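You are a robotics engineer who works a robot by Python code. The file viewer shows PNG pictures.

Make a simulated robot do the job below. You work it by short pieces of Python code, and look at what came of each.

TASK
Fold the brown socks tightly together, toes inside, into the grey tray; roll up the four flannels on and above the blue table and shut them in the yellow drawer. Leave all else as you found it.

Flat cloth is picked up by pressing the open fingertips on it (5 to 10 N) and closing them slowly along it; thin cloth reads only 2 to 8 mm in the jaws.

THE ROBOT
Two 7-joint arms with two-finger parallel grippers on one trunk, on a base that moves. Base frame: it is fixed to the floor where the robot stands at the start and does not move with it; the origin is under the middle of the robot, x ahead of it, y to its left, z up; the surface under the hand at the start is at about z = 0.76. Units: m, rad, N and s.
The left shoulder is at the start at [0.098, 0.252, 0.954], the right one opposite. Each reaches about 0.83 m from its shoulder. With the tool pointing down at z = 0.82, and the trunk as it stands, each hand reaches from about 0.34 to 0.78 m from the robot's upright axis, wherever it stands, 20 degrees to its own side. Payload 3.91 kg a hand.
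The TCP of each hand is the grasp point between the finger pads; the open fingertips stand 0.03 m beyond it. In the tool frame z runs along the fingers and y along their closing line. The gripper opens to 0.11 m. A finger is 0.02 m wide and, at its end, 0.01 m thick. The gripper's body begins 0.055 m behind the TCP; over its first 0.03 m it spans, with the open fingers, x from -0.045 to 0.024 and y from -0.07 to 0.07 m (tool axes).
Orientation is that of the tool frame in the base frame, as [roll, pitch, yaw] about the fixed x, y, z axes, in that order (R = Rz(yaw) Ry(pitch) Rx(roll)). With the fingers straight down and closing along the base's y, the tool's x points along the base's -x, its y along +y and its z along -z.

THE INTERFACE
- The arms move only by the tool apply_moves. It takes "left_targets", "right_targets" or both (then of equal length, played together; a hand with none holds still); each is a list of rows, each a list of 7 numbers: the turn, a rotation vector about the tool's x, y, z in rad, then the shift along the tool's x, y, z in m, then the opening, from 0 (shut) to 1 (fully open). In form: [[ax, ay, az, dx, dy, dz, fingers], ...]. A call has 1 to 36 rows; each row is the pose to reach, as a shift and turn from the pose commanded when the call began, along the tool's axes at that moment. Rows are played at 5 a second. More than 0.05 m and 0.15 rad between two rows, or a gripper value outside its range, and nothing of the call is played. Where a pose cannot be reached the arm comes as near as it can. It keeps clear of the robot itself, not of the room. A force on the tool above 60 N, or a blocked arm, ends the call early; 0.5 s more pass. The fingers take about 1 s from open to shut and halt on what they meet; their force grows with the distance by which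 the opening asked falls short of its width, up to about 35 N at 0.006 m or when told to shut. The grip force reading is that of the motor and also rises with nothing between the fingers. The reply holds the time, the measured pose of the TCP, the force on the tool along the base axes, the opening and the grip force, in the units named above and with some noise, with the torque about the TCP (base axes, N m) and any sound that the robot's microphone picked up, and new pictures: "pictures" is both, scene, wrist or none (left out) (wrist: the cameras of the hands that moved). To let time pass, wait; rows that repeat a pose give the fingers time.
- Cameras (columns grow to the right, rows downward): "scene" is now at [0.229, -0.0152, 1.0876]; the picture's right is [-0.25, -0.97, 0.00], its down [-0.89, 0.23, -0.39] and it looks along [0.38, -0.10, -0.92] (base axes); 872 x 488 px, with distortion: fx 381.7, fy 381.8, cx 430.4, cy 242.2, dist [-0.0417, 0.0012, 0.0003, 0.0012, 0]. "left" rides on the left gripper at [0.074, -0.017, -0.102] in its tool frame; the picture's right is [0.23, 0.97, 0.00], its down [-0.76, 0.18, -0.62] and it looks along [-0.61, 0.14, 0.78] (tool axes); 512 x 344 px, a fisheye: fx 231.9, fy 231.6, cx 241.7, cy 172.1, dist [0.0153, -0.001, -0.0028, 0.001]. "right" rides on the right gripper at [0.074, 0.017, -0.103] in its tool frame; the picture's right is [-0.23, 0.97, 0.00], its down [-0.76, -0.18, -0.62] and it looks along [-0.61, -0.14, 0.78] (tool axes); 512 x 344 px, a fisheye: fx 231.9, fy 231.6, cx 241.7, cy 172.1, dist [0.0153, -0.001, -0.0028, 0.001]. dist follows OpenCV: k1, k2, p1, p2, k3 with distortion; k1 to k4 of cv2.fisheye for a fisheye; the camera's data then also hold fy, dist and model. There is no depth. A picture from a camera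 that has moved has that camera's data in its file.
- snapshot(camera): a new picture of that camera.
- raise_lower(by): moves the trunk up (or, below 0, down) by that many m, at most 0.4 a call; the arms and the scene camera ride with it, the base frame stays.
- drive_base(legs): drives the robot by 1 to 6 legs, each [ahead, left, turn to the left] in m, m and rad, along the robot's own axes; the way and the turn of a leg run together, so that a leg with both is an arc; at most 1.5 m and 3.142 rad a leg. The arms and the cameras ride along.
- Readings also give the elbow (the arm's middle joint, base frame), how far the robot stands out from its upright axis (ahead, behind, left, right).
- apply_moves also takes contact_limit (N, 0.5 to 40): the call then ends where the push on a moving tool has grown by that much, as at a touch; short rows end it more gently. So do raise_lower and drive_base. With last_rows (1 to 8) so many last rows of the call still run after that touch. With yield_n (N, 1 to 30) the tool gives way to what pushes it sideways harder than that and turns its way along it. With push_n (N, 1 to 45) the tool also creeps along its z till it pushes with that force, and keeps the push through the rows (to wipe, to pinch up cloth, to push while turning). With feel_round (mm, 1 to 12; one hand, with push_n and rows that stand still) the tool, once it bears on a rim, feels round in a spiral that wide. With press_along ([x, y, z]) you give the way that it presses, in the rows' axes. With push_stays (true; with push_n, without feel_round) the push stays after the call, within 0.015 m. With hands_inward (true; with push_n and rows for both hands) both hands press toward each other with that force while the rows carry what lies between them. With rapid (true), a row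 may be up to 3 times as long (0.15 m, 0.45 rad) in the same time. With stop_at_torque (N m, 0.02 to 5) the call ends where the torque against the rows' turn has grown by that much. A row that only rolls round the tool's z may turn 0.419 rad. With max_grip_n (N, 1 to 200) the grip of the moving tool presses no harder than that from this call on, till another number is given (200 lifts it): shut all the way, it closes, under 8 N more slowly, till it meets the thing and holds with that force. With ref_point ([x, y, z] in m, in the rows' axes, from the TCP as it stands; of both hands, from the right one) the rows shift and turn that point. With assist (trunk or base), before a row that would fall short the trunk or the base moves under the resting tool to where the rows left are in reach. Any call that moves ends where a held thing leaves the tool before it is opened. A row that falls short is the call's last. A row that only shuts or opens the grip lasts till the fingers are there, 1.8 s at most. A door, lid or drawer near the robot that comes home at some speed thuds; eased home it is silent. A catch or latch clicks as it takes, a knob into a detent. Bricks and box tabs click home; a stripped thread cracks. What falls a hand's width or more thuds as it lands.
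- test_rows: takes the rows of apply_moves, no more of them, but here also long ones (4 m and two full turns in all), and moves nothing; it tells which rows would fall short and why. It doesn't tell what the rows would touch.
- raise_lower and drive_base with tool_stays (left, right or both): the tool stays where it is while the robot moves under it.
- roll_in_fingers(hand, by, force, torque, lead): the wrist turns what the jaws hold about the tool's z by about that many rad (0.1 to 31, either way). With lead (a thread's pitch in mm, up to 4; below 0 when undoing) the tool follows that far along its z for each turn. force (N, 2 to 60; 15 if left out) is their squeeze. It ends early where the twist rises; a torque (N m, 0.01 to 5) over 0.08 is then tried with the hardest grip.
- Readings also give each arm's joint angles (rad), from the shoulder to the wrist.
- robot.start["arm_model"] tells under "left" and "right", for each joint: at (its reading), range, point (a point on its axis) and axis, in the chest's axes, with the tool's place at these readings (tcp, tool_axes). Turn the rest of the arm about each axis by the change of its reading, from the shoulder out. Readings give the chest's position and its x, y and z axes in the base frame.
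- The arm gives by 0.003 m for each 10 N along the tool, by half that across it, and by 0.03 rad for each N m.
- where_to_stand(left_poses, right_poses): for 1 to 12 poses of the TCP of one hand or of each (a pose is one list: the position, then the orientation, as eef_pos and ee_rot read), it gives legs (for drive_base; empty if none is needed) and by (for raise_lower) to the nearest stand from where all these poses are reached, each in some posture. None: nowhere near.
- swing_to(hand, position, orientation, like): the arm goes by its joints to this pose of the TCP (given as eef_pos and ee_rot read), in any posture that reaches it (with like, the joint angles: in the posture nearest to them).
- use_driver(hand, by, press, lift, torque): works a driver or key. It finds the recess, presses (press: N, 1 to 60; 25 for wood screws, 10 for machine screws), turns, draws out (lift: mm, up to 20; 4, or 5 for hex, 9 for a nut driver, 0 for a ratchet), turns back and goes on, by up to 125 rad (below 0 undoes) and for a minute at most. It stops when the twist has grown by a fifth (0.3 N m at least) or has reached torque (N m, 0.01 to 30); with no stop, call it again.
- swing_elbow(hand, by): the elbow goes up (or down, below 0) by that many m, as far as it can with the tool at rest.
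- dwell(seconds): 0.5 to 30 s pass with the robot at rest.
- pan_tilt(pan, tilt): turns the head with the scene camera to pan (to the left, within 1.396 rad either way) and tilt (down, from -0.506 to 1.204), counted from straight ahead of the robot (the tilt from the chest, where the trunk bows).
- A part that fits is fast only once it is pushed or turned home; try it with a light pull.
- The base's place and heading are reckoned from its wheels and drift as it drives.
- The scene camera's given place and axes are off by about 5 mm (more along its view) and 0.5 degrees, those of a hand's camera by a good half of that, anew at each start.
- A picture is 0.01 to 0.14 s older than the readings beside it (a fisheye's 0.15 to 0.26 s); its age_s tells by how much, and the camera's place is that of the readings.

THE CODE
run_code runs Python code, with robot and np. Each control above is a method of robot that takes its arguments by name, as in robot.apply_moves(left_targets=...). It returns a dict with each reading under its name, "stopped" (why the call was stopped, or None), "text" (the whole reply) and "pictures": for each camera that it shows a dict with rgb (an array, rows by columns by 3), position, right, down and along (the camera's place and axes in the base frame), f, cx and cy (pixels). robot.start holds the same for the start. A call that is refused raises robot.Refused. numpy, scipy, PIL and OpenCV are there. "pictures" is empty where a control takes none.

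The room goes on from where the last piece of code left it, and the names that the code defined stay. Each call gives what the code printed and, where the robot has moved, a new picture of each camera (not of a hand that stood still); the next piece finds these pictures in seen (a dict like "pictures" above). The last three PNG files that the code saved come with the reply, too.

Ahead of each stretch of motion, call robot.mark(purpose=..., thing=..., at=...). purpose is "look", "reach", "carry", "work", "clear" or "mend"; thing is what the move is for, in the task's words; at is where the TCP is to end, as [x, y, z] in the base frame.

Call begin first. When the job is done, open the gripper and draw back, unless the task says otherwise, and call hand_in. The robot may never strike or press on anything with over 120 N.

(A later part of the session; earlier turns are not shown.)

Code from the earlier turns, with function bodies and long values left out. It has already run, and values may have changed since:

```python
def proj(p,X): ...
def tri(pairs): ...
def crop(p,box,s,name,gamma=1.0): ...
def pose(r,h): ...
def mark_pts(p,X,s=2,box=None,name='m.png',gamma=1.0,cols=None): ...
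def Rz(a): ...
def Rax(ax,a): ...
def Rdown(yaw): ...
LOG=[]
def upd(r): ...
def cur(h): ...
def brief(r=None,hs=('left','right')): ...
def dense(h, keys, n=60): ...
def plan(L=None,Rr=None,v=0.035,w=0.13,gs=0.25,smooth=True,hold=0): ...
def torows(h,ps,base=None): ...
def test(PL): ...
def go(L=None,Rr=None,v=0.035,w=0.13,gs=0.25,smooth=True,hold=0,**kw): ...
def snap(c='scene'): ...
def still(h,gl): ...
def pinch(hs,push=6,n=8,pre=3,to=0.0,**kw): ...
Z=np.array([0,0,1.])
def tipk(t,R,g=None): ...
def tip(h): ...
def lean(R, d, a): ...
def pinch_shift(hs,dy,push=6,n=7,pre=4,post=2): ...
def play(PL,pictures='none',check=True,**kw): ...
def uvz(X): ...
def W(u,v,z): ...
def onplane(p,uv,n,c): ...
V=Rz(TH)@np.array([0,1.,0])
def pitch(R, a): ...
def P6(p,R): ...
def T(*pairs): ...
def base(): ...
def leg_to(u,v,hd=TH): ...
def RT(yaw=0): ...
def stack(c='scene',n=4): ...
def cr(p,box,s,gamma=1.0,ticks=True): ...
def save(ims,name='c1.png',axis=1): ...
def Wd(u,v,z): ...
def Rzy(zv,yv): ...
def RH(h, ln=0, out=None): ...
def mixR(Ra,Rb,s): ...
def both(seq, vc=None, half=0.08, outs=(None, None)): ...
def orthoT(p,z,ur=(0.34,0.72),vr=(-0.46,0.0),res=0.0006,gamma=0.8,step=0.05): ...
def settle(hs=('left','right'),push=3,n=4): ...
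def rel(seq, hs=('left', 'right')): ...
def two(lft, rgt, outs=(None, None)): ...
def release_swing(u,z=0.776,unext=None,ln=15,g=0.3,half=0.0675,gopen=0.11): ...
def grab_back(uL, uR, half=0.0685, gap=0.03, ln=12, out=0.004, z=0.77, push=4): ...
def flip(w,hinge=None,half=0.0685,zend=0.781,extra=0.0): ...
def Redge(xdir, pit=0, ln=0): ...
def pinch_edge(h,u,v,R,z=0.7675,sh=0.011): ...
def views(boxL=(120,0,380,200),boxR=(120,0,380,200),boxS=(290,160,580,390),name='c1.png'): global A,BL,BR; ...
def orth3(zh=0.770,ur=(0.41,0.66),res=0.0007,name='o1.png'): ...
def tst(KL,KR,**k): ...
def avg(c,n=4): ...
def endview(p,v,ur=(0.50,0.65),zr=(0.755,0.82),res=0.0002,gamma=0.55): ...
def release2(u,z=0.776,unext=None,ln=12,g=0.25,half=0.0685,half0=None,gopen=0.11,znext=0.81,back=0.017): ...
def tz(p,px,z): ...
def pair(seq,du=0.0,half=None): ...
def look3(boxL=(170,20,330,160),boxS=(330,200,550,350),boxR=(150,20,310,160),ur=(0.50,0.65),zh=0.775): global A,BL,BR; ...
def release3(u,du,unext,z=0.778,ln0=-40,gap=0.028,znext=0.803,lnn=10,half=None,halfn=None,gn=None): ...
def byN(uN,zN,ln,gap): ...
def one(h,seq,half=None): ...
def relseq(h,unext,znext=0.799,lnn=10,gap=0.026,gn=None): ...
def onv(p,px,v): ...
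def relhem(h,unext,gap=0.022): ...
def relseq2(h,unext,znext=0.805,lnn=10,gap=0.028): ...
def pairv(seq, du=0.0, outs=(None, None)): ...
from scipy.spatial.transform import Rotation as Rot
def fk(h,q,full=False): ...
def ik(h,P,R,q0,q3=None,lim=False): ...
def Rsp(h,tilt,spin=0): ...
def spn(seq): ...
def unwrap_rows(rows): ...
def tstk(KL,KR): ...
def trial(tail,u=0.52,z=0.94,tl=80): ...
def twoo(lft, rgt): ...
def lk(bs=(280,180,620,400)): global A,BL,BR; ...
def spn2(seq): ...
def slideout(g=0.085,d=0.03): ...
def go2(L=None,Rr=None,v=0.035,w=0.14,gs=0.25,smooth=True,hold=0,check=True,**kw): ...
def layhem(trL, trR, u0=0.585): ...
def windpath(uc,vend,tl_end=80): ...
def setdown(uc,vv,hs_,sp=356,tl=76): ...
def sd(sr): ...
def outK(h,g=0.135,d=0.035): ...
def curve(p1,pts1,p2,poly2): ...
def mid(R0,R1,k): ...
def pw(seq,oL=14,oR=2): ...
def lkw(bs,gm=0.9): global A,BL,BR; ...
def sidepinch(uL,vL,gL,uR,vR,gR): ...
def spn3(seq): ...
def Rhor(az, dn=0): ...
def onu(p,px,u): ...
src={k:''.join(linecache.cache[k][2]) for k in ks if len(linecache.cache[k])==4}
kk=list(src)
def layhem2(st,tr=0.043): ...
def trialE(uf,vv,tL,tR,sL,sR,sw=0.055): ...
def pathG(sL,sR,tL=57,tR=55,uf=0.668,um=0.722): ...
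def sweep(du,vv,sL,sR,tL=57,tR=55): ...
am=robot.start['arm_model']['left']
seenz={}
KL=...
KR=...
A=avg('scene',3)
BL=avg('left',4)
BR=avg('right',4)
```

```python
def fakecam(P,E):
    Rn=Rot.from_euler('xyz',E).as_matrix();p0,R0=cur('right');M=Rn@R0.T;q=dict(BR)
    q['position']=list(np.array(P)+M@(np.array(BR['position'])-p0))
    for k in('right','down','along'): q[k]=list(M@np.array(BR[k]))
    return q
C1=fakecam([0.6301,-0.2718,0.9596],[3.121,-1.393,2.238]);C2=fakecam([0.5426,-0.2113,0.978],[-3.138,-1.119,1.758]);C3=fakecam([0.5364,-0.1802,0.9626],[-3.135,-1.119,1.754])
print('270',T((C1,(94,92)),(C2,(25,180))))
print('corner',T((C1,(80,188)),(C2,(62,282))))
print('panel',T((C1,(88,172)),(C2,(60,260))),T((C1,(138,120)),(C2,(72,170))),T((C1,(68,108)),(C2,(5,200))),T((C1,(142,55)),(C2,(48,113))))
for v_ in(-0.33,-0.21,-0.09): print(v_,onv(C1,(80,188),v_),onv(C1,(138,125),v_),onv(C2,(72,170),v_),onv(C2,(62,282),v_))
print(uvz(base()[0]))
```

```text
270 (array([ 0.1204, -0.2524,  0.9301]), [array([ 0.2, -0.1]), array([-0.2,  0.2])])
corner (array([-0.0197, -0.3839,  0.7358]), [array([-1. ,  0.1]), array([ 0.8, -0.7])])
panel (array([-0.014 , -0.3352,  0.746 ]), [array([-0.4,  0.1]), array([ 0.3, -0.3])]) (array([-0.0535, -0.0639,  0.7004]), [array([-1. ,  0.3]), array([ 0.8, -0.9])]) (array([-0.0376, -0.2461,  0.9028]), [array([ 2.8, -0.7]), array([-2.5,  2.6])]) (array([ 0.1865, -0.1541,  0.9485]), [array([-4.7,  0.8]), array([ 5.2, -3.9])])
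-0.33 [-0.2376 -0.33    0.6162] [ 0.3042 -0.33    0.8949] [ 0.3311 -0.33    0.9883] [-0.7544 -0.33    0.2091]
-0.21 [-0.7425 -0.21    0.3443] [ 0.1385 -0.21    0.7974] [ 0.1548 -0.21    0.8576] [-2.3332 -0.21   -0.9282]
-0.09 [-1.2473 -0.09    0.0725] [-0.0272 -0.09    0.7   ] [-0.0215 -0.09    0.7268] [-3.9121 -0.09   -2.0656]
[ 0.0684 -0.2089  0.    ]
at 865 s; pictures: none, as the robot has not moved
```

```python
lg=leg_to(-0.17,-0.17);print(lg)
robot.mark(purpose="reach",thing="handle of the yellow drawer",at=list(W(0.25,-0.32,0.905)))
A_near=A
r=upd(robot.drive_base(legs=[lg]));brief();print(uvz(base()[0]),np.degrees(base()[1]),uvz(tip('left')),uvz(tip('right')))
A=avg('scene',3);BL=avg('left',3);BR=avg('right',3)
save([cr(A,(150,130,750,400),2.2,0.8)],'a.png')
```

```text
[-0.23824131495111736, 0.03991705772779239, -0.008294027160963946]
t 866.7 stopped None
  left [0.3468, 0.0832, 0.9109] [3.138, 0.169, 1.866] F [0.0, 0.0, -0.2] gap 0.0535 gF 0.1 q [2.306, 0.703, -1.607, 1.799, 1.773, -1.454, -0.478]
  right [0.342, -0.2398, 0.9004] [3.051, -0.171, 1.88] F [0.5, -0.3, -0.2] gap 0.0386 gF 0.1 q [2.625, 0.812, -1.955, 2.248, -1.389, 1.164, -0.211]
[-0.1648 -0.1721  0.    ] 16.959550735872366 [ 0.3561 -0.0262  0.8853] [ 0.2592 -0.3249  0.8749]
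at 867 s; pictures: scene, right, left, a.png
```

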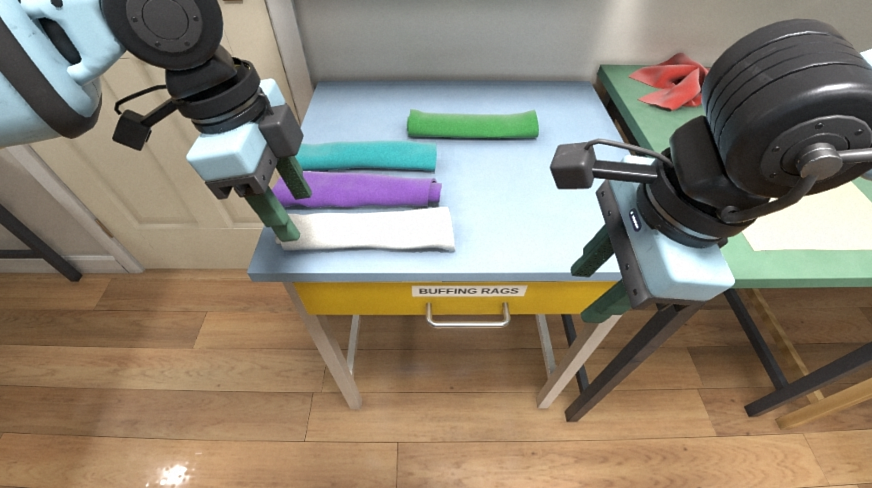

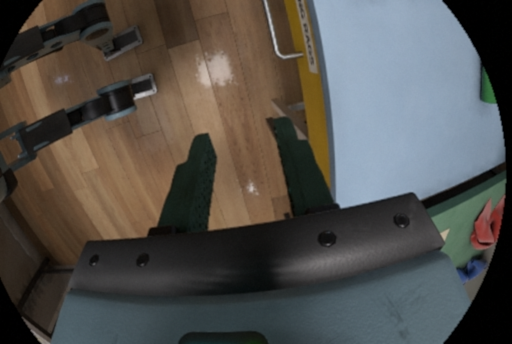

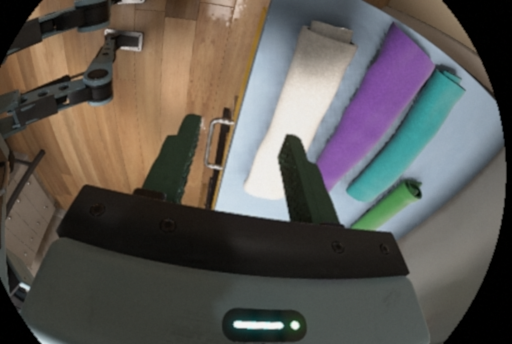

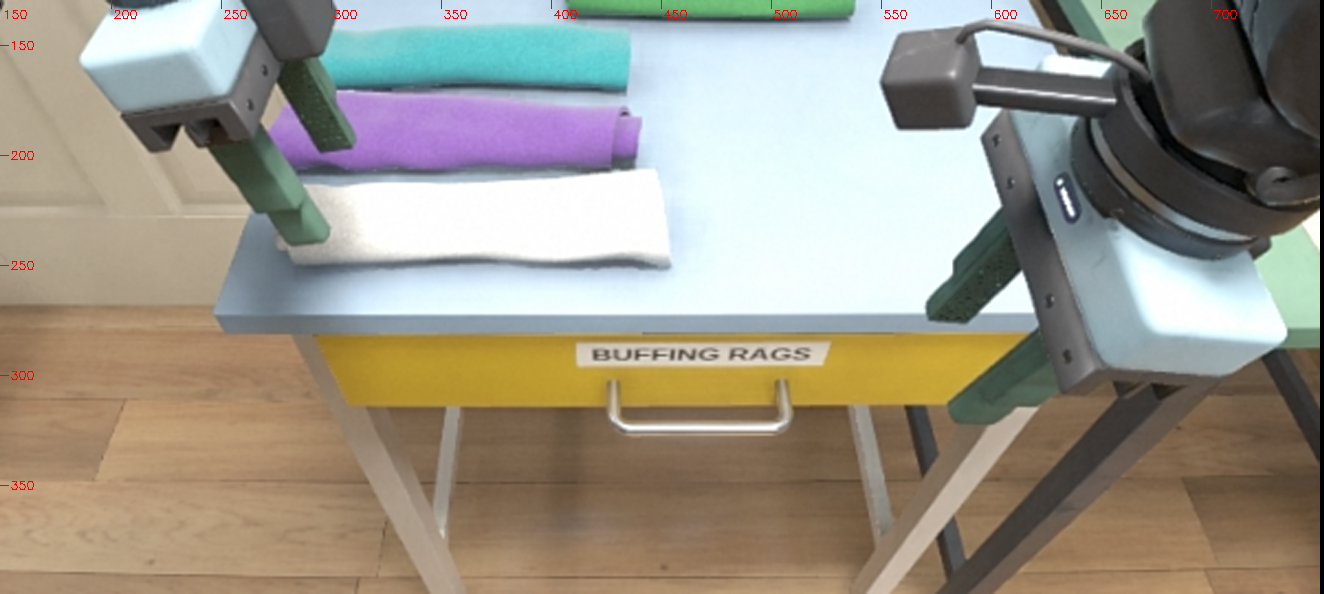

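```python
save([cr(BL,(190,100,250,190),8,0.8),cr(BR,(250,0,330,80),9,0.8)],'c1.png');save([cr(A,(405,270,535,340),9,0.9)],'a.png')
```

```text
at 867 s; pictures: c1.png, a.png
```

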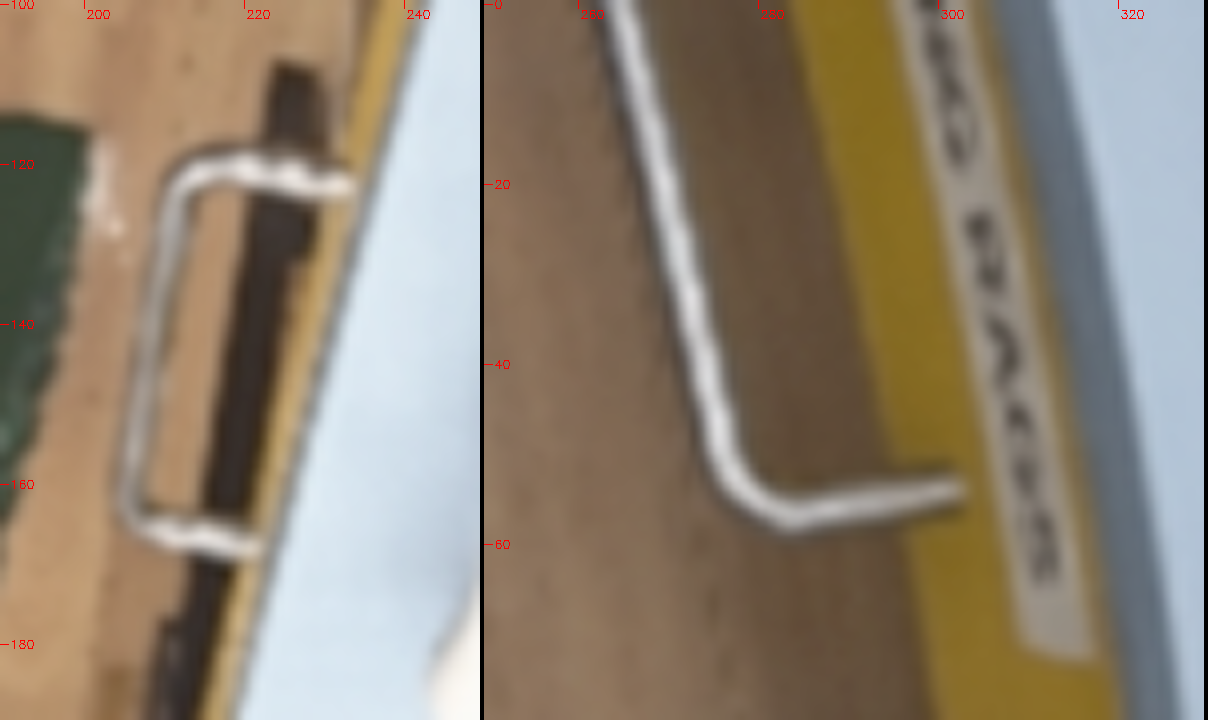

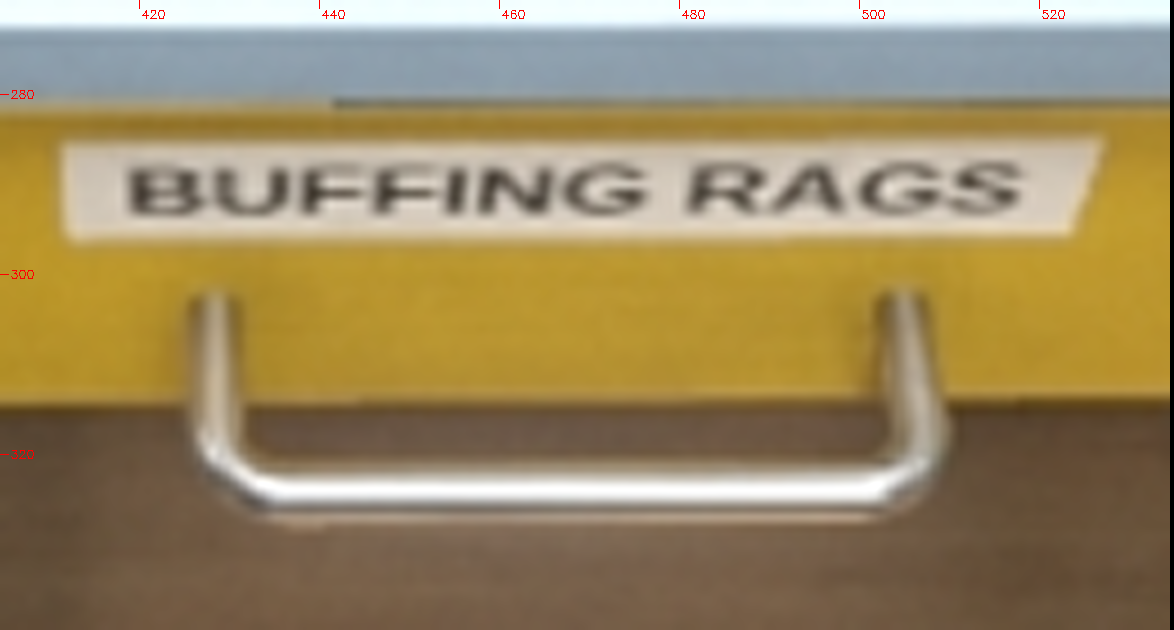

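```python
print('bar R corner',T((BL,(206,163.5)),(BR,(278.5,54))),T((BL,(206,163.5)),(BR,(278.5,54)),(A,(505,322))))
print('bar L corner',T((BL,(212.5,122)),(A,(430,322))))
print('post R',T((BL,(221.5,168)),(BR,(302.5,54))),T((BR,(302.5,54)),(A,(505,303))))
print('label',T((BR,(310,72)),(A,(523.5,296))),T((BR,(318,73)),(A,(527,285))))
print('edge',tz(BL,(243.5,100),0.763),tz(BL,(221,188),0.763),tz(BR,(313,0),0.763),tz(BR,(328,80),0.763),tz(A,(470,272),0.769),tz(A,(247,274),0.769))
print(onu(A,(470,314),0.375),onu(A,(470,281),0.365),onu(A,(293,283),0.375),onu(A,(309,314),0.375))
```

```text
bar R corner (array([ 0.3329, -0.2807,  0.6745]), [array([0.2, 0.1]), array([-0.4, -0. ])]) (array([ 0.3345, -0.2834,  0.677 ]), [array([0.7, 2. ]), array([1.5, 1.6]), array([-3.5,  3.2])])
bar L corner (array([ 0.3342, -0.1722,  0.681 ]), [array([1.5, 2. ]), array([-1.5,  2.4])])
post R (array([ 0.3671, -0.2862,  0.6746]), [array([0.7, 0.4]), array([-1.1, -0.1])]) (array([ 0.3594, -0.2867,  0.7022]), [array([-0.4,  0.9]), array([-0.8, -0.5])])
label (array([ 0.3591, -0.3107,  0.7223]), [array([-0.4,  1.1]), array([-1. , -0.5])]) (array([ 0.3589, -0.3099,  0.7521]), [array([-0.5,  1.3]), array([-1.1, -0.6])])
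edge [ 0.3639 -0.0672  0.763 ] [ 0.3655 -0.2382  0.763 ] [ 0.3661 -0.2242  0.763 ] [ 0.3667 -0.3167  0.763 ] [ 0.3686 -0.2303  0.769 ] [0.3653 0.0814 0.769 ]
[ 0.375  -0.2411  0.6393] [ 0.365  -0.2314  0.752 ] [0.375  0.0287 0.7321] [0.375  0.0278 0.6391]
at 867 s; pictures: none, as the robot has not moved
```

```python
HB=np.array([0.329,-0.232,0.6745])
def hk(D,ln,g,back=0.0,out=10):
    R=RH('right',ln,out);return tipk(W(HB[0]-D,HB[1]-0.009*D,HB[2])+R[:,2]*(0.019-back),R,g)
K=[tipk(W(0.275,-0.275,0.78),RH('right',-20,10),0.28),hk(0,-27,0.26,0.045)]
print(tstk(None,K+[hk(0,-27,0.26),hk(0.1,-22,0),hk(0.2,-14,0),hk(0.26,-9,0),hk(0.30,-6,0)]))
robot.mark(purpose="reach",thing="handle of the yellow drawer",at=list(hk(0,-27,0.26)[0]))
go2(None,K,v=0.03);brief(hs=('right',))
BR=avg('right',3);BL=avg('left',3);A=avg('scene',2)
save([cr(BR,(150,0,380,240),3.2,0.7),cr(BL,(190,100,250,210),7,0.8)],'c1.png')
print(proj(BR,np.array([W(HB[0],v,HB[2]) for v in(-0.19,-0.21,-0.232,-0.26)])))
```

```text
right hand would fall short: row 7 (row 7: joint 4 at its end (1 is at the shoulder); short by 0.008 m and 0.017 rad; the last pose is in reach with the trunk moved by 0.05 m; with assist the robot looks for a place from which the rows are in reach)
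t 869.6 stopped None
  right [0.3639, -0.1414, 0.7201] [2.665, -0.152, 1.944] F [-0.2, 0.2, -0.3] gap 0.0286 gF 0.1 q [2.178, 0.435, -2.129, 2.087, -2.409, 1.045, 0.382]
  >> right joints allow a turn about the tool's z of: [3.665, -3.84]
[[226.349   65.7318]
 [233.1234  92.7764]
 [240.1784 121.3897]
 [248.3189 154.9858]]
at 870 s; pictures: scene, right, c1.png
```

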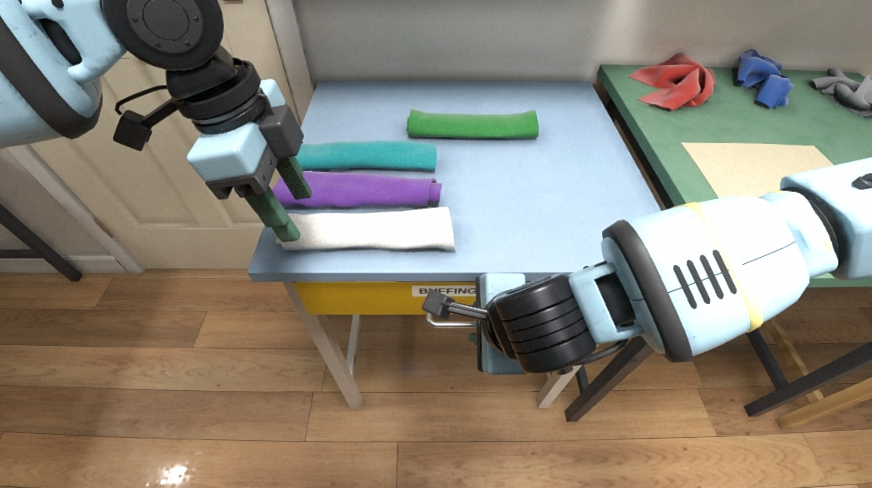

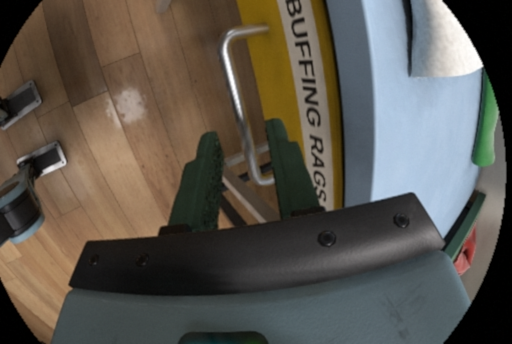

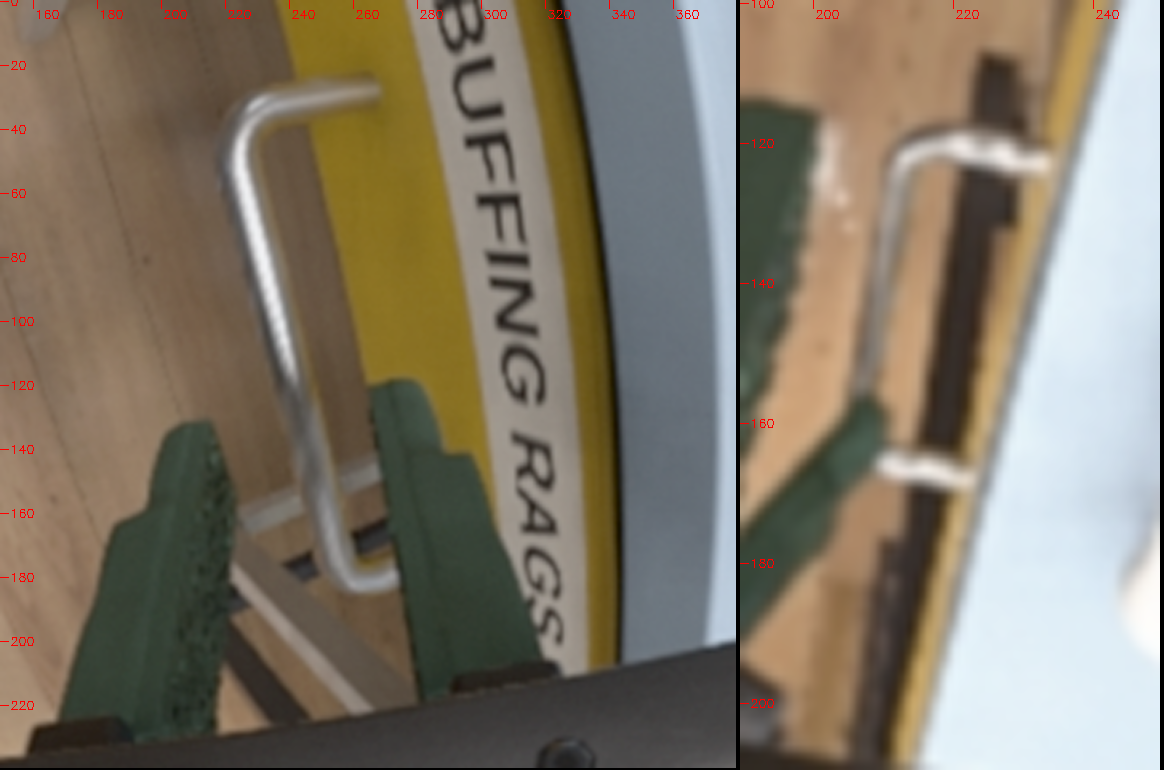

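```python
robot.mark(purpose="reach",thing="handle of the yellow drawer",at=list(hk(0,-27,0.26)[0]))
go2(None,[hk(0,-27,0.24),hk(0,-27,0.035)],v=0.016,gs=0.08,hold=1);brief(hs=('right',))
robot.mark(purpose="work",thing="yellow drawer",at=list(hk(0.19,-15,0.035)[0]))
try:
    go2(None,[hk(0.012,-27,0.035),hk(0.1,-22,0.035),hk(0.19,-15,0.035)],v=0.018,yield_n=10)
finally:
    brief(hs=('right',));print(uvz(tip('right')))
```

```text
t 872.0 stopped None
  right [0.3794, -0.1274, 0.6807] [2.667, -0.159, 1.955] F [0.2, -0.4, -0.1] gap 0.0098 gF 35.0 q [2.107, 0.384, -2.157, 1.946, -2.456, 0.962, 0.365]
  >> right joints allow a turn about the tool's z of: [3.665, -3.84]
t 874.9 stopped None
  right [0.2033, -0.1823, 0.6831] [2.857, -0.161, 1.918] F [7.1, 2.0, 7.9] gap 0.0098 gF 35.1 q [1.932, 0.379, -2.121, 2.375, -2.522, 1.33, 0.621]
  >> right joints allow a turn about the tool's z of: [3.316, -4.189]
[ 0.1482 -0.2294  0.6585]
at 875 s; pictures: scene, right
```

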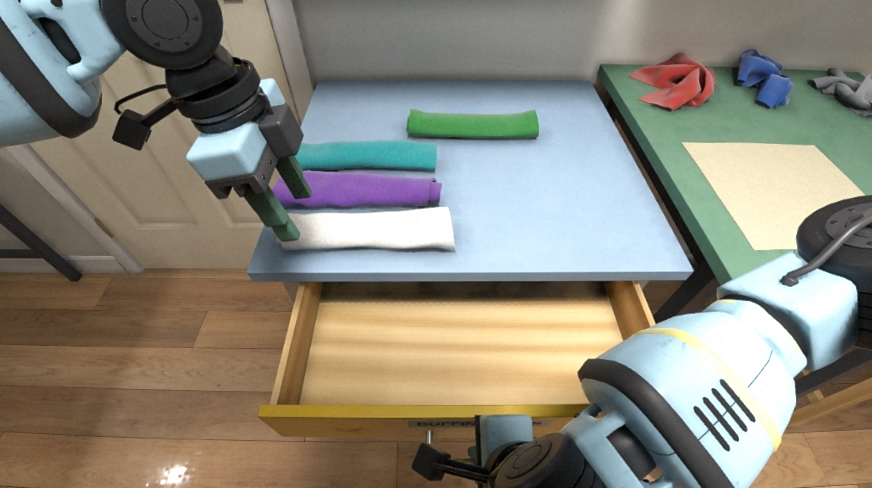

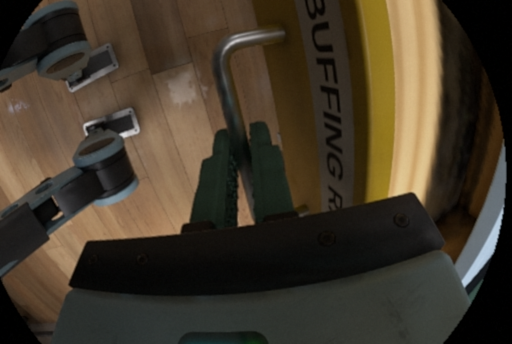

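```python
A=avg('scene',3);BL=avg('left',4);BR=avg('right',4)
save([cr(A,(240,265,680,450),3,0.9)],'a.png');save([cr(BL,(40,0,300,220),3,0.7),cr(BR,(360,0,512,260),3,0.45)],'c1.png')
```

```text
at 875 s; pictures: a.png, c1.png
```

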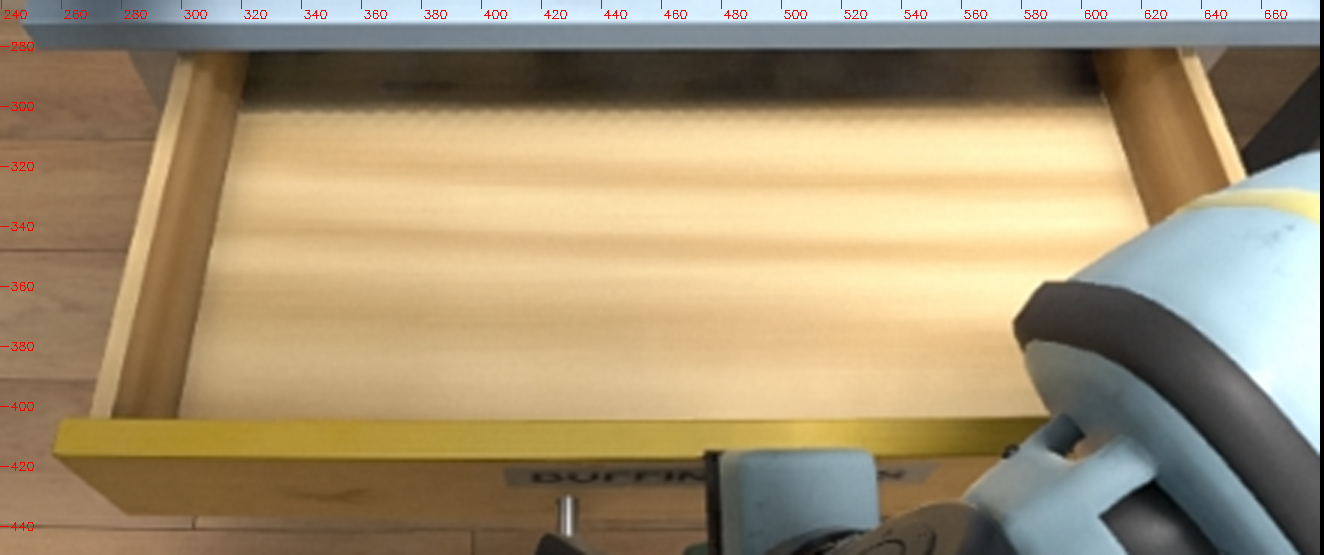

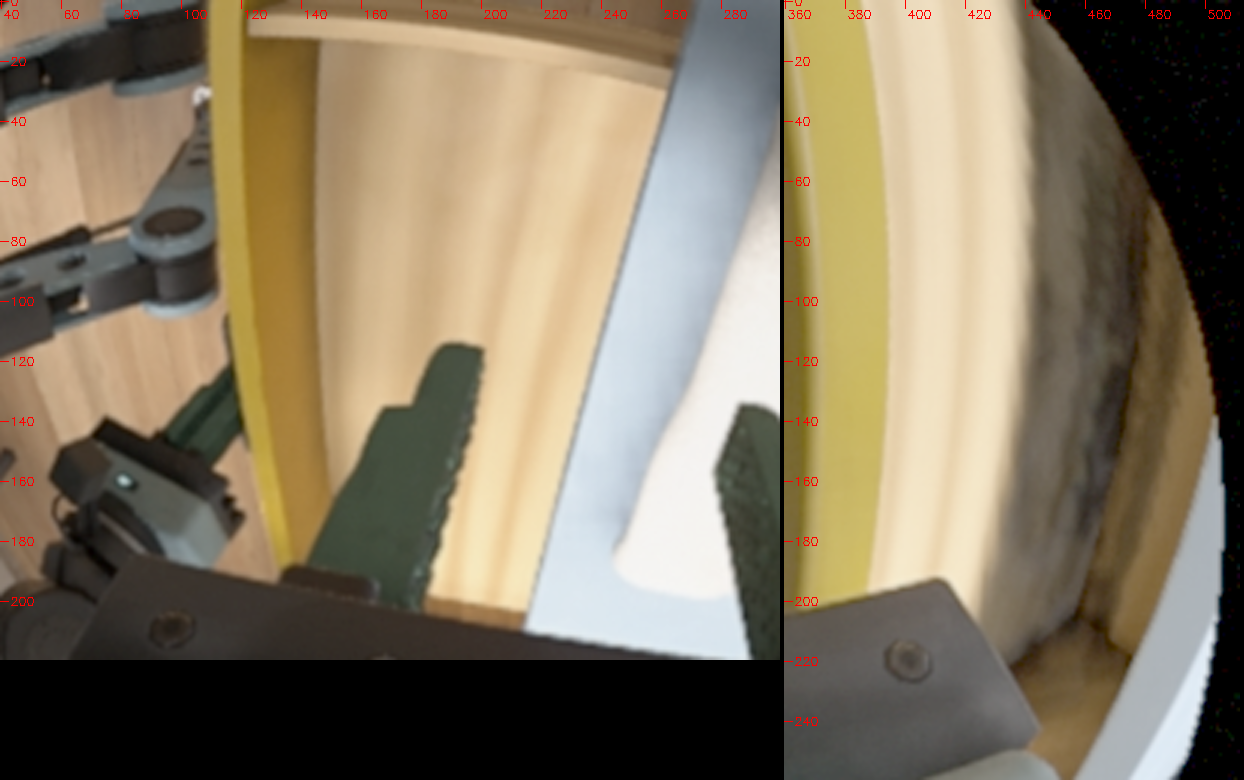

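```python
print('wall top inner front-left',T((A,(277,403.5)),(BL,(122,11))))
print('front panel top',onu(A,(460,417),0.37-0.185+0.003),tz(A,(460,404),0.74),tz(BL,(120,60),0.735),tz(BL,(111,60),0.735))
for u_ in(0.20,0.205):print('floor from BL',onu(BL,(145,40),u_),onu(BL,(145,100),u_),onu(BL,(149,155),u_))
for z_ in(0.725,0.73,0.735): print(z_,tz(A,(277,403.5),z_),tz(A,(303,283),z_),tz(A,(633,281),z_),tz(A,(649,323),z_))
for z_ in(0.64,0.645,0.65,0.655): print(z_,tz(A,(299,403),z_),tz(A,(322,283),z_),tz(A,(604,283),z_),tz(A,(622,338),z_),'back',tz(BR,(474,130),z_-0.006),tz(BR,(459,205),z_-0.006),tz(BL,(200,202),z_-0.006))
```

```text
wall top inner front-left (array([0.2009, 0.0107, 0.7317]), [array([-1.1,  0.6]), array([0.6, 0.8])])
front panel top [ 0.188  -0.2096  0.729 ] [ 0.1996 -0.2095  0.74  ] [ 0.1982 -0.053   0.735 ] [ 0.1845 -0.0539  0.735 ]
floor from BL [ 0.2    -0.0517  0.6519] [ 0.2    -0.1664  0.6518] [ 0.2    -0.3136  0.6486]
floor from BL [ 0.205  -0.0473  0.6644] [ 0.205  -0.1579  0.6643] [ 0.205  -0.2999  0.6612]
0.725 [0.2036 0.0122 0.725 ] [0.3794 0.0163 0.725 ] [ 0.3817 -0.4823  0.725 ] [ 0.311  -0.4812  0.725 ]
0.73 [0.2022 0.0103 0.73  ] [0.3761 0.0144 0.73  ] [ 0.3784 -0.4791  0.73  ] [ 0.3084 -0.478   0.73  ]
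0.735 [0.2007 0.0083 0.735 ] [0.3727 0.0124 0.735 ] [ 0.375  -0.4758  0.735 ] [ 0.3058 -0.4748  0.735 ]
0.64 [0.23   0.0137 0.64  ] [0.436  0.0164 0.64  ] [ 0.4347 -0.4832  0.64  ] [ 0.3293 -0.4819  0.64  ] back [ 0.5535 -0.3241  0.634 ] [ 0.5763 -0.4979  0.634 ] [ 0.3317 -0.4858  0.634 ]
0.645 [0.2285 0.012  0.645 ] [0.4327 0.0147 0.645 ] [ 0.4314 -0.4804  0.645 ] [ 0.3269 -0.4792  0.645 ] back [ 0.5404 -0.3196  0.639 ] [ 0.5625 -0.4881  0.639 ] [ 0.3318 -0.4782  0.639 ]
0.65 [0.227  0.0104 0.65  ] [0.4293 0.013  0.65  ] [ 0.4281 -0.4777  0.65  ] [ 0.3245 -0.4765  0.65  ] back [ 0.5273 -0.3152  0.644 ] [ 0.5487 -0.4783  0.644 ] [ 0.3319 -0.4707  0.644 ]
0.655 [0.2255 0.0087 0.655 ] [0.426  0.0113 0.655 ] [ 0.4248 -0.4749  0.655 ] [ 0.3222 -0.4738  0.655 ] back [ 0.5143 -0.3107  0.649 ] [ 0.535  -0.4686  0.649 ] [ 0.332  -0.4631  0.649 ]
at 875 s; pictures: none, as the robot has not moved
```

```python
p0,R0_=cur('right');t0=tip('right');bar=t0-R0_[:,2]*0.017;print(uvz(bar))
def hk2(dD,dl,g):
    R=Rax(V,dl)@R0_;return tipk(bar+Wd(-dD,-0.009*dD,0)*np.hypot(dD,0.009*dD)/max(np.linalg.norm(Wd(-dD,-0.009*dD,0)),1e-9)+Z*0.001+R[:,2]*0.017,R,g)
print(uvz(hk2(0.09,5,0.035)[0]),tstk(None,[hk2(0.09,5,0.035)]))
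robot.mark(purpose="work",thing="yellow drawer",at=list(hk2(0.09,5,0.035)[0]))
r=go(None,[hk2(0.09,5,0.035)],v=0.008,contact_limit=14);brief(hs=('right',));print(uvz(tip('right')))
```

```text
[ 0.1436 -0.2323  0.6746]
[ 0.0519 -0.2346  0.6843] every row is in reach
t 879.1 stopped None
  right [0.118, -0.2091, 0.6841] [2.95, -0.162, 1.904] F [7.2, 3.2, 3.1] gap 0.0098 gF 35.2 q [1.801, 0.278, -2.157, 2.51, -2.571, 1.504, 0.798]
  >> right joints allow a turn about the tool's z of: [2.967, -1.92]
[ 0.0565 -0.2302  0.6589]
at 879 s; pictures: scene, right
```

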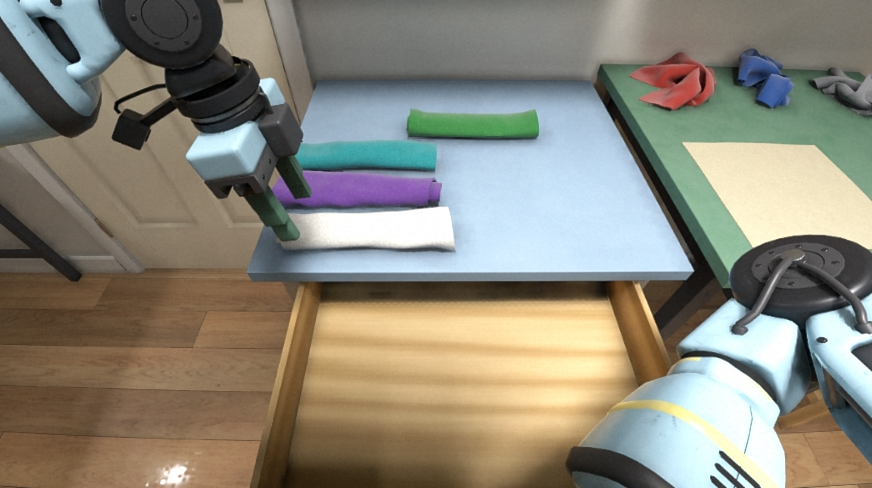

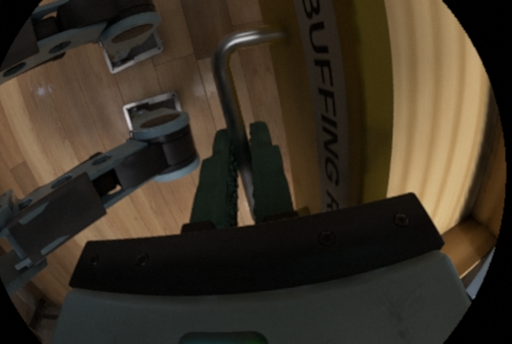

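```python
for k in kk:
    s=src[k]
    if 'roll' in s and ('purpose="carry"' in s or 'purpose="reach"' in s) and int(k[4:])<200 and int(k[4:])>150: print('#####',k);print(s[:900])
for l in LOG:
    if 380<l['time']<560: print(l['time'],l['left_finger_gap'],l['left_gripper_force'],l['right_finger_gap'],l['right_gripper_force'],np.round(uvz(np.array(l['left_eef_pos'])),3),l['stopped'])
A=avg('scene',3);BL=avg('left',4)
ur=(0.36,0.76);vr=(-0.40,0.10)
save([orthoT(BL,0.78,ur,vr,0.0007,0.8,0.02),orthoT(A,0.786,ur,vr,0.0007,1.0,0.02)],'o1.png')
```

```text
##### code151
g=0.028/0.11
K=one('left',[(0.573,0.792,10,g),(0.572,0.775,10,g)])
robot.mark(purpose="reach", thing=CUR+" roll", at=list(K[0][-1][0]))
go(*K,v=0.013)
r=pinch_shift(['left'],-0.009,push=4,pre=3,n=5,post=2);print(uvz(tip('left')),r['left_finger_gap'])
K=one('right',relseq2('right',0.570,znext=0.810))
robot.mark(purpose="reach", thing=CUR+" roll", at=list(K[1][-1][0]))
r=go(*K,v=0.013,w=0.13,gs=0.06);brief()
look3(boxL=(170,20,330,160),ur=(0.46,0.62),boxS=(320,220,550,370),zh=0.780,boxR=(150,60,310,200))
##### code152
K=one('right',[(0.574,0.792,10,g),(0.574,0.776,10,g)])
robot.mark(purpose="reach", thing=CUR+" roll", at=list(K[1][-1][0]))
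go(*K,v=0.013)
r=pinch_shift(['right'],-0.009,push=4,pre=3,n=5,post=2);print(uvz(tip('right')),r['right_finger_gap'])
KL,KR=pair([(0.559,0.790,3,0),(0.546,0.803,-12,0),(0.524,0.805,-28,0),(0.504,0.796,-39,0),(0.494,0.785,-41,0)],du=0.002)
robot.mark(purpose="work", thing=CUR+" roll", at=list(KR[-1][0]))
r=go(KL,KR,v=0.012,w=0.11);brief()
look3(ur=(0.43,0.58),boxS=(320,250,550,400),zh=0.780,boxL=(170,20,330,160))
##### code154
KL,KR=pairv([(0.465,-0.345,0.786,-30,0),(0.449,-0.29,0.787,-20,0),(0.447,-0.20,0.787,-20,0),(0.447,-0.065,0.785,-20,0)],0.002)
robot.mark(purpose="carry", thing=CUR+" roll", at=list(KR[-1][0]))
go(KL,KR,v=0.018,w=0.1)
g=0.03/0.11
KL,KR=pairv([(0.446,-0.065,0.784,-20,0.13),(0.440,-0.065,0.783,-14,g),(0.440,-0.065,0.80,-8,g),(0.45,-0.07,0.825,0,g)],0.002)
robot.mark(purpose="clear", thing=CUR+" roll", at=list(KR[-1][0]))
r=go(KL,KR,v=0.013,w=0.1,gs=0.06);brief()
A=avg('scene');BL=avg('left');BR=avg('right')
save([cr(BL,(170,10,330,150),4,0.5),cr(A,(50,230,340,400),3,0.6),cr(BR,(150,60,310,200),4,0.5)],'c1.png')
##### code191
vv=-0.062
seq=[(0.57,-0.165,0.111,0.92,83,80,341,341,0),(0.635,-0.10,0.112,0.895,82,73,345,346,0),(0.672,vv,0.112,0.858,80,66,350,350,0),(0.655,vv,0.112,0.828,78,61,354,354,0),(0.630,vv,0.112,0.803,76,57,357,357,0),(0.604,vv,0.112,0.787,76,54,358,358,0)]
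KL,KR=spn2(seq);print(tst(KL,KR))
robot.mark(purpose="carry",thing="teal flannel roll",at=list(W(0.604,vv,0.80)))
go(KL[:3],KR[:3],v=0.025);brief()
lk((140,80,520,380))
##### code193
seq=[(0.670,vv,0.112,0.838,79,63,352,352,0),(0.650,vv,0.112,0.823,78,60,355,355,0),(0.627,vv,0.112,0.802,76,57,357,357,0),(0.604,vv,0.112,0.786,76,54,358,358,0)]
KL,KR=spn2(seq)
robot.mark(purpose="carry",thing="teal flannel roll",at=list(W(0.604,vv,0.80)))
go(KL,KR,v=0.012);brief()
lk((140,120,520,380))
380.4 0.0386 0.2 0.0076 14.7 [ 0.59  -0.279  0.8  ] None
382.8 0.007 18.2 0.0076 15.2 [ 0.604 -0.279  0.799] None
385.5 0.0045 34.8 0.0076 15.5 [ 0.605 -0.279  0.799] None
388.8 0.0426 0.0 0.0434 0.0 [ 0.554 -0.277  0.815] None
389.6 0.0426 0.1 0.0434 0.1 [ 0.548 -0.276  0.794] None
403.0 0.0067 8.0 0.0087 21.3 [ 0.548 -0.277  0.793] None
406.5 0.0067 7.6 0.0087 20.7 [ 0.321 -0.276  0.969] None
410.7 0.0064 7.5 0.0067 13.9 [ 0.577 -0.277  0.828] None
412.2 0.0064 7.0 0.0067 14.1 [ 0.597 -0.276  0.819] None
413.8 0.0064 7.3 0.0067 13.8 [ 0.563 -0.276  0.799] None
414.6 0.0064 7.0 0.0067 13.6 [ 0.553 -0.276  0.797] None
418.0 0.0291 0.1 0.0294 0.1 [ 0.467 -0.276  0.826] None
419.4 0.0291 0.0 0.0294 0.1 [ 0.439 -0.278  0.794] None
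421.7 0.005 6.5 0.0031 11.2 [ 0.448 -0.279  0.793] None
425.1 0.0025 35.2 0.0028 10.9 [ 0.622 -0.278  0.817] None
427.0 0.0025 35.1 0.0028 11.0 [ 0.637 -0.279  0.8  ] None
431.6 0.0025 35.3 0.0028 10.3 [ 0.622 -0.279  0.8  ] None
436.0 0.0025 35.1 0.0028 10.7 [ 0.321 -0.279  1.013] None
440.0 0.0025 34.7 0.0028 9.8 [ 0.611 -0.278  0.831] None
441.4 0.0025 34.9 0.0028 10.9 [ 0.634 -0.279  0.815] None
443.1 0.0025 34.9 0.0028 10.9 [ 0.59  -0.275  0.796] None
444.0 0.0025 34.9 0.0028 10.3 [ 0.581 -0.275  0.796] None
446.7 0.0218 0.1 0.0213 0.0 [ 0.622 -0.275  0.817] None
447.4 0.0218 0.0 0.0213 0.1 [ 0.622 -0.276  0.795] None
449.4 0.0034 35.2 0.0034 11.5 [ 0.616 -0.276  0.797] None
450.9 0.0034 35.2 0.0003 0.1 [ 0.589 -0.275  0.82 ] stopped in row 6 (right hand): the held thing left the tool; the commanded pose is now the measured one
452.8 0.0034 34.6 0.0258 0.0 [ 0.589 -0.275  0.82 ] None
455.1 0.0034 35.0 0.0045 34.5 [ 0.589 -0.275  0.82 ] None
457.1 0.0031 35.1 0.0039 34.4 [ 0.578 -0.275  0.819] None
459.1 0.0031 35.1 0.0039 34.7 [ 0.526 -0.276  0.799] None
461.9 0.0263 0.1 0.0039 35.1 [ 0.57  -0.275  0.823] None
465.2 0.0263 0.1 0.0263 0.4 [ 0.578 -0.275  0.799] None
467.4 0.0039 34.8 0.0053 5.5 [ 0.568 -0.275  0.797] None
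469.9 0.0039 35.4 0.0048 4.4 [ 0.502 -0.275  0.802] None
472.2 0.028 0.0 0.0048 4.3 [ 0.542 -0.276  0.831] None
473.2 0.028 0.3 0.0048 4.3 [ 0.542 -0.275  0.8  ] None
475.4 0.0081 34.5 0.0048 4.2 [ 0.534 -0.275  0.801] None
477.7 0.0081 34.3 0.0283 0.0 [ 0.534 -0.275  0.8  ] None
479.0 0.0081 34.1 0.0283 0.1 [ 0.534 -0.275  0.801] None
481.3 0.0081 34.2 0.0084 20.4 [ 0.534 -0.275  0.801] None
484.4 0.0073 31.2 0.0073 17.9 [ 0.468 -0.276  0.803] None
486.5 0.0073 31.3 0.0073 17.1 [ 0.536 -0.275  0.804] None
489.0 0.0302 0.1 0.0073 17.2 [ 0.579 -0.275  0.835] None
490.1 0.0274 0.0 0.0073 17.1 [ 0.577 -0.276  0.8  ] None
492.5 0.0078 32.5 0.0073 17.6 [ 0.568 -0.276  0.801] None
494.8 0.0078 32.6 0.028 0.1 [ 0.568 -0.276  0.801] None
496.0 0.0078 32.6 0.028 0.1 [ 0.568 -0.276  0.801] None
498.1 0.0078 32.2 0.0076 15.5 [ 0.568 -0.276  0.801] None
500.8 0.0073 30.8 0.0073 14.1 [ 0.476 -0.275  0.803] None
505.5 0.007 29.6 0.007 13.1 [0.438 0.011 0.809] None
508.6 0.0302 0.0 0.0308 0.0 [0.45  0.005 0.851] None
510.1 0.077 0.1 0.077 0.1 [0.554 0.013 0.833] None
511.5 0.077 0.0 0.077 0.5 [0.552 0.032 0.795] None
513.7 0.0221 6.2 0.0207 4.9 [0.57  0.033 0.794] None
517.2 0.0216 5.0 0.0199 1.6 [ 0.497 -0.264  0.876] None
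519.2 0.0325 0.4 0.035 0.1 [ 0.498 -0.264  0.849] None
520.7 0.016 8.7 0.0322 0.1 [ 0.506 -0.264  0.838] stopped in row 6 (left hand): the held thing left the tool; the commanded pose is now the measured one
521.3 0.016 7.7 0.0322 0.1 [ 0.506 -0.264  0.838] None
524.1 0.016 8.2 0.0067 15.8 [ 0.506 -0.264  0.839] None
526.7 0.0154 6.2 0.0042 34.8 [ 0.578 -0.264  0.804] None
529.6 0.0325 0.1 0.0294 0.1 [ 0.512 -0.275  0.826] None
530.8 0.0325 0.1 0.0294 0.0 [ 0.508 -0.258  0.794] None
533.6 0.0039 21.9 0.0028 16.5 [ 0.518 -0.259  0.792] None
537.3 0.0039 22.2 0.0025 16.1 [ 0.306 -0.268  0.985] None
543.8 0.0039 21.6 0.0025 15.9 [ 0.58  -0.266  0.991] None
546.6 0.0039 21.8 0.0025 16.1 [ 0.472 -0.266  0.926] None
550.0 0.0266 0.0 0.0263 0.0 [ 0.397 -0.266  0.826] None
553.5 0.0294 0.0 0.0302 0.2 [ 0.553 -0.222  0.83 ] None
554.7 0.0294 0.2 0.0302 0.4 [ 0.562 -0.222  0.794] None
557.7 0.0042 22.9 0.0042 35.3 [ 0.562 -0.231  0.793] None
at 879 s; pictures: o1.png
```

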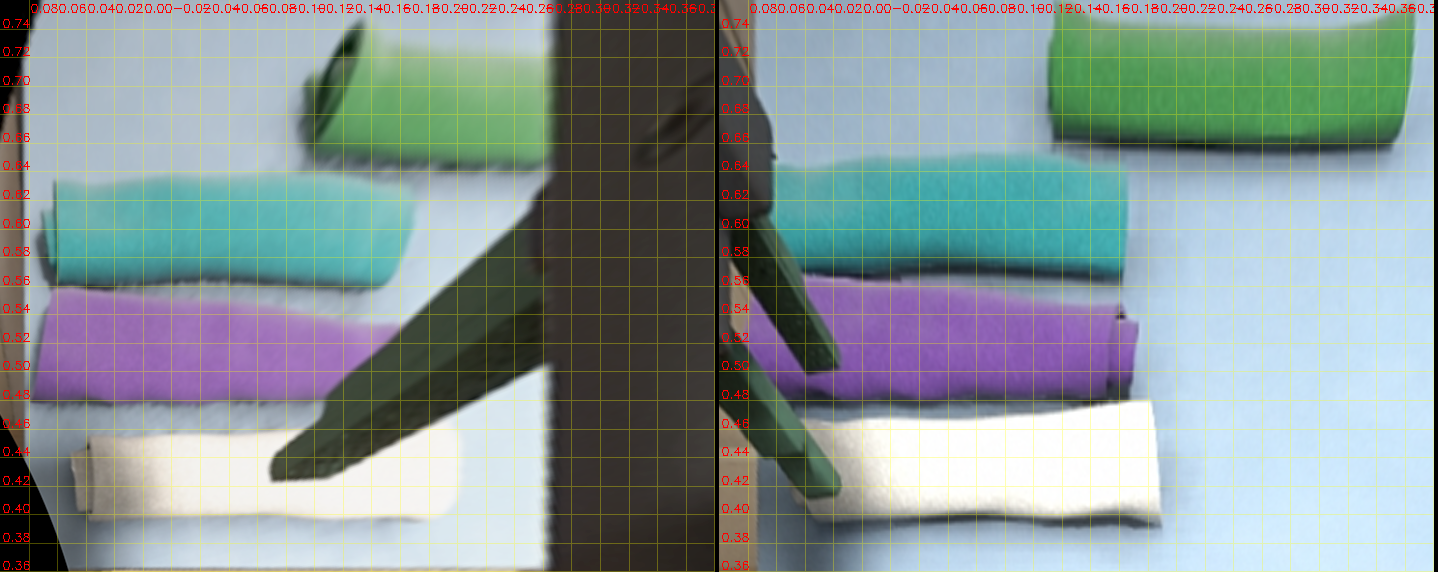

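```python
CUR='white flannel roll'
t0=tip('right');R0_=cur('right')[1]
robot.mark(purpose="clear",thing="handle of the yellow drawer",at=list(W(0.055,-0.21,0.78)))
KR=[tipk(t0,R0_,0.2),tipk(W(0.053,-0.225,0.69),RH('right',-4,1),0.24),tipk(W(0.054,-0.21,0.745),RH('right',4,-10),0.26)]
KR2=[tipk(W(0.11,-0.195,0.785),RH('right',6,-7),0.35),tipk(W(0.25,-0.17,0.825),RH('right',5,2),0.55),tipk(W(0.38,-0.148,0.835),RH('right',4,6),0.71),tipk(W(0.428,-0.143,0.815),RH('right',4,6),0.71)]
tl=tip('left');Rl=cur('left')[1]
KL=[tipk(tl,Rl,0.5)]*3
KL2=[tipk(tl,Rl,0.5),tipk(W(0.375,-0.018,0.868),RH('left',1,11),0.58),tipk(W(0.412,-0.01,0.838),RH('left',4,12),0.67),tipk(W(0.427,-0.008,0.815),RH('left',4,12),0.68)]
print(go2(KL+KL2,KR+KR2,v=0.03,gs=0.1,check='only'))
go2(None,KR,v=0.02,gs=0.08)
robot.mark(purpose="reach",thing=CUR,at=list(W(0.428,-0.075,0.797)))
go2(KL2,KR2,v=0.035);brief()
A=avg('scene',3);BL=avg('left',3);BR=avg('right',3)
save([cr(BL,(110,0,400,220),2.5,0.9),cr(BR,(100,0,390,220),2.5,0.9)],'c1.png')
ur=(0.36,0.58);vr=(-0.24,0.10)
save([orthoT(BL,0.777,ur,vr,0.0005,0.9,0.02),orthoT(BR,0.777,ur,vr,0.0005,0.9,0.02)],'o1.png')
```

```text
20
t 885.2 stopped None
  left [0.4111, 0.1236, 0.8399] [-3.07, 0.204, 1.88] F [0.1, 0.2, -0.3] gap 0.0745 gF 0.0 q [2.143, 0.599, -1.611, 1.414, 1.765, -1.424, -0.768]
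  right [0.4532, -0.0134, 0.8401] [-3.07, -0.101, 1.864] F [0.4, 0.0, -0.2] gap 0.0784 gF 0.0 q [2.065, 0.024, -1.459, 1.028, -1.588, 1.573, -0.574]
  >> left joints allow a turn about the tool's z of: [2.094, -3.84]
  >> right joints allow a turn about the tool's z of: [3.491, -2.269]
at 885 s; pictures: scene, right, left, c1.png, o1.png
```

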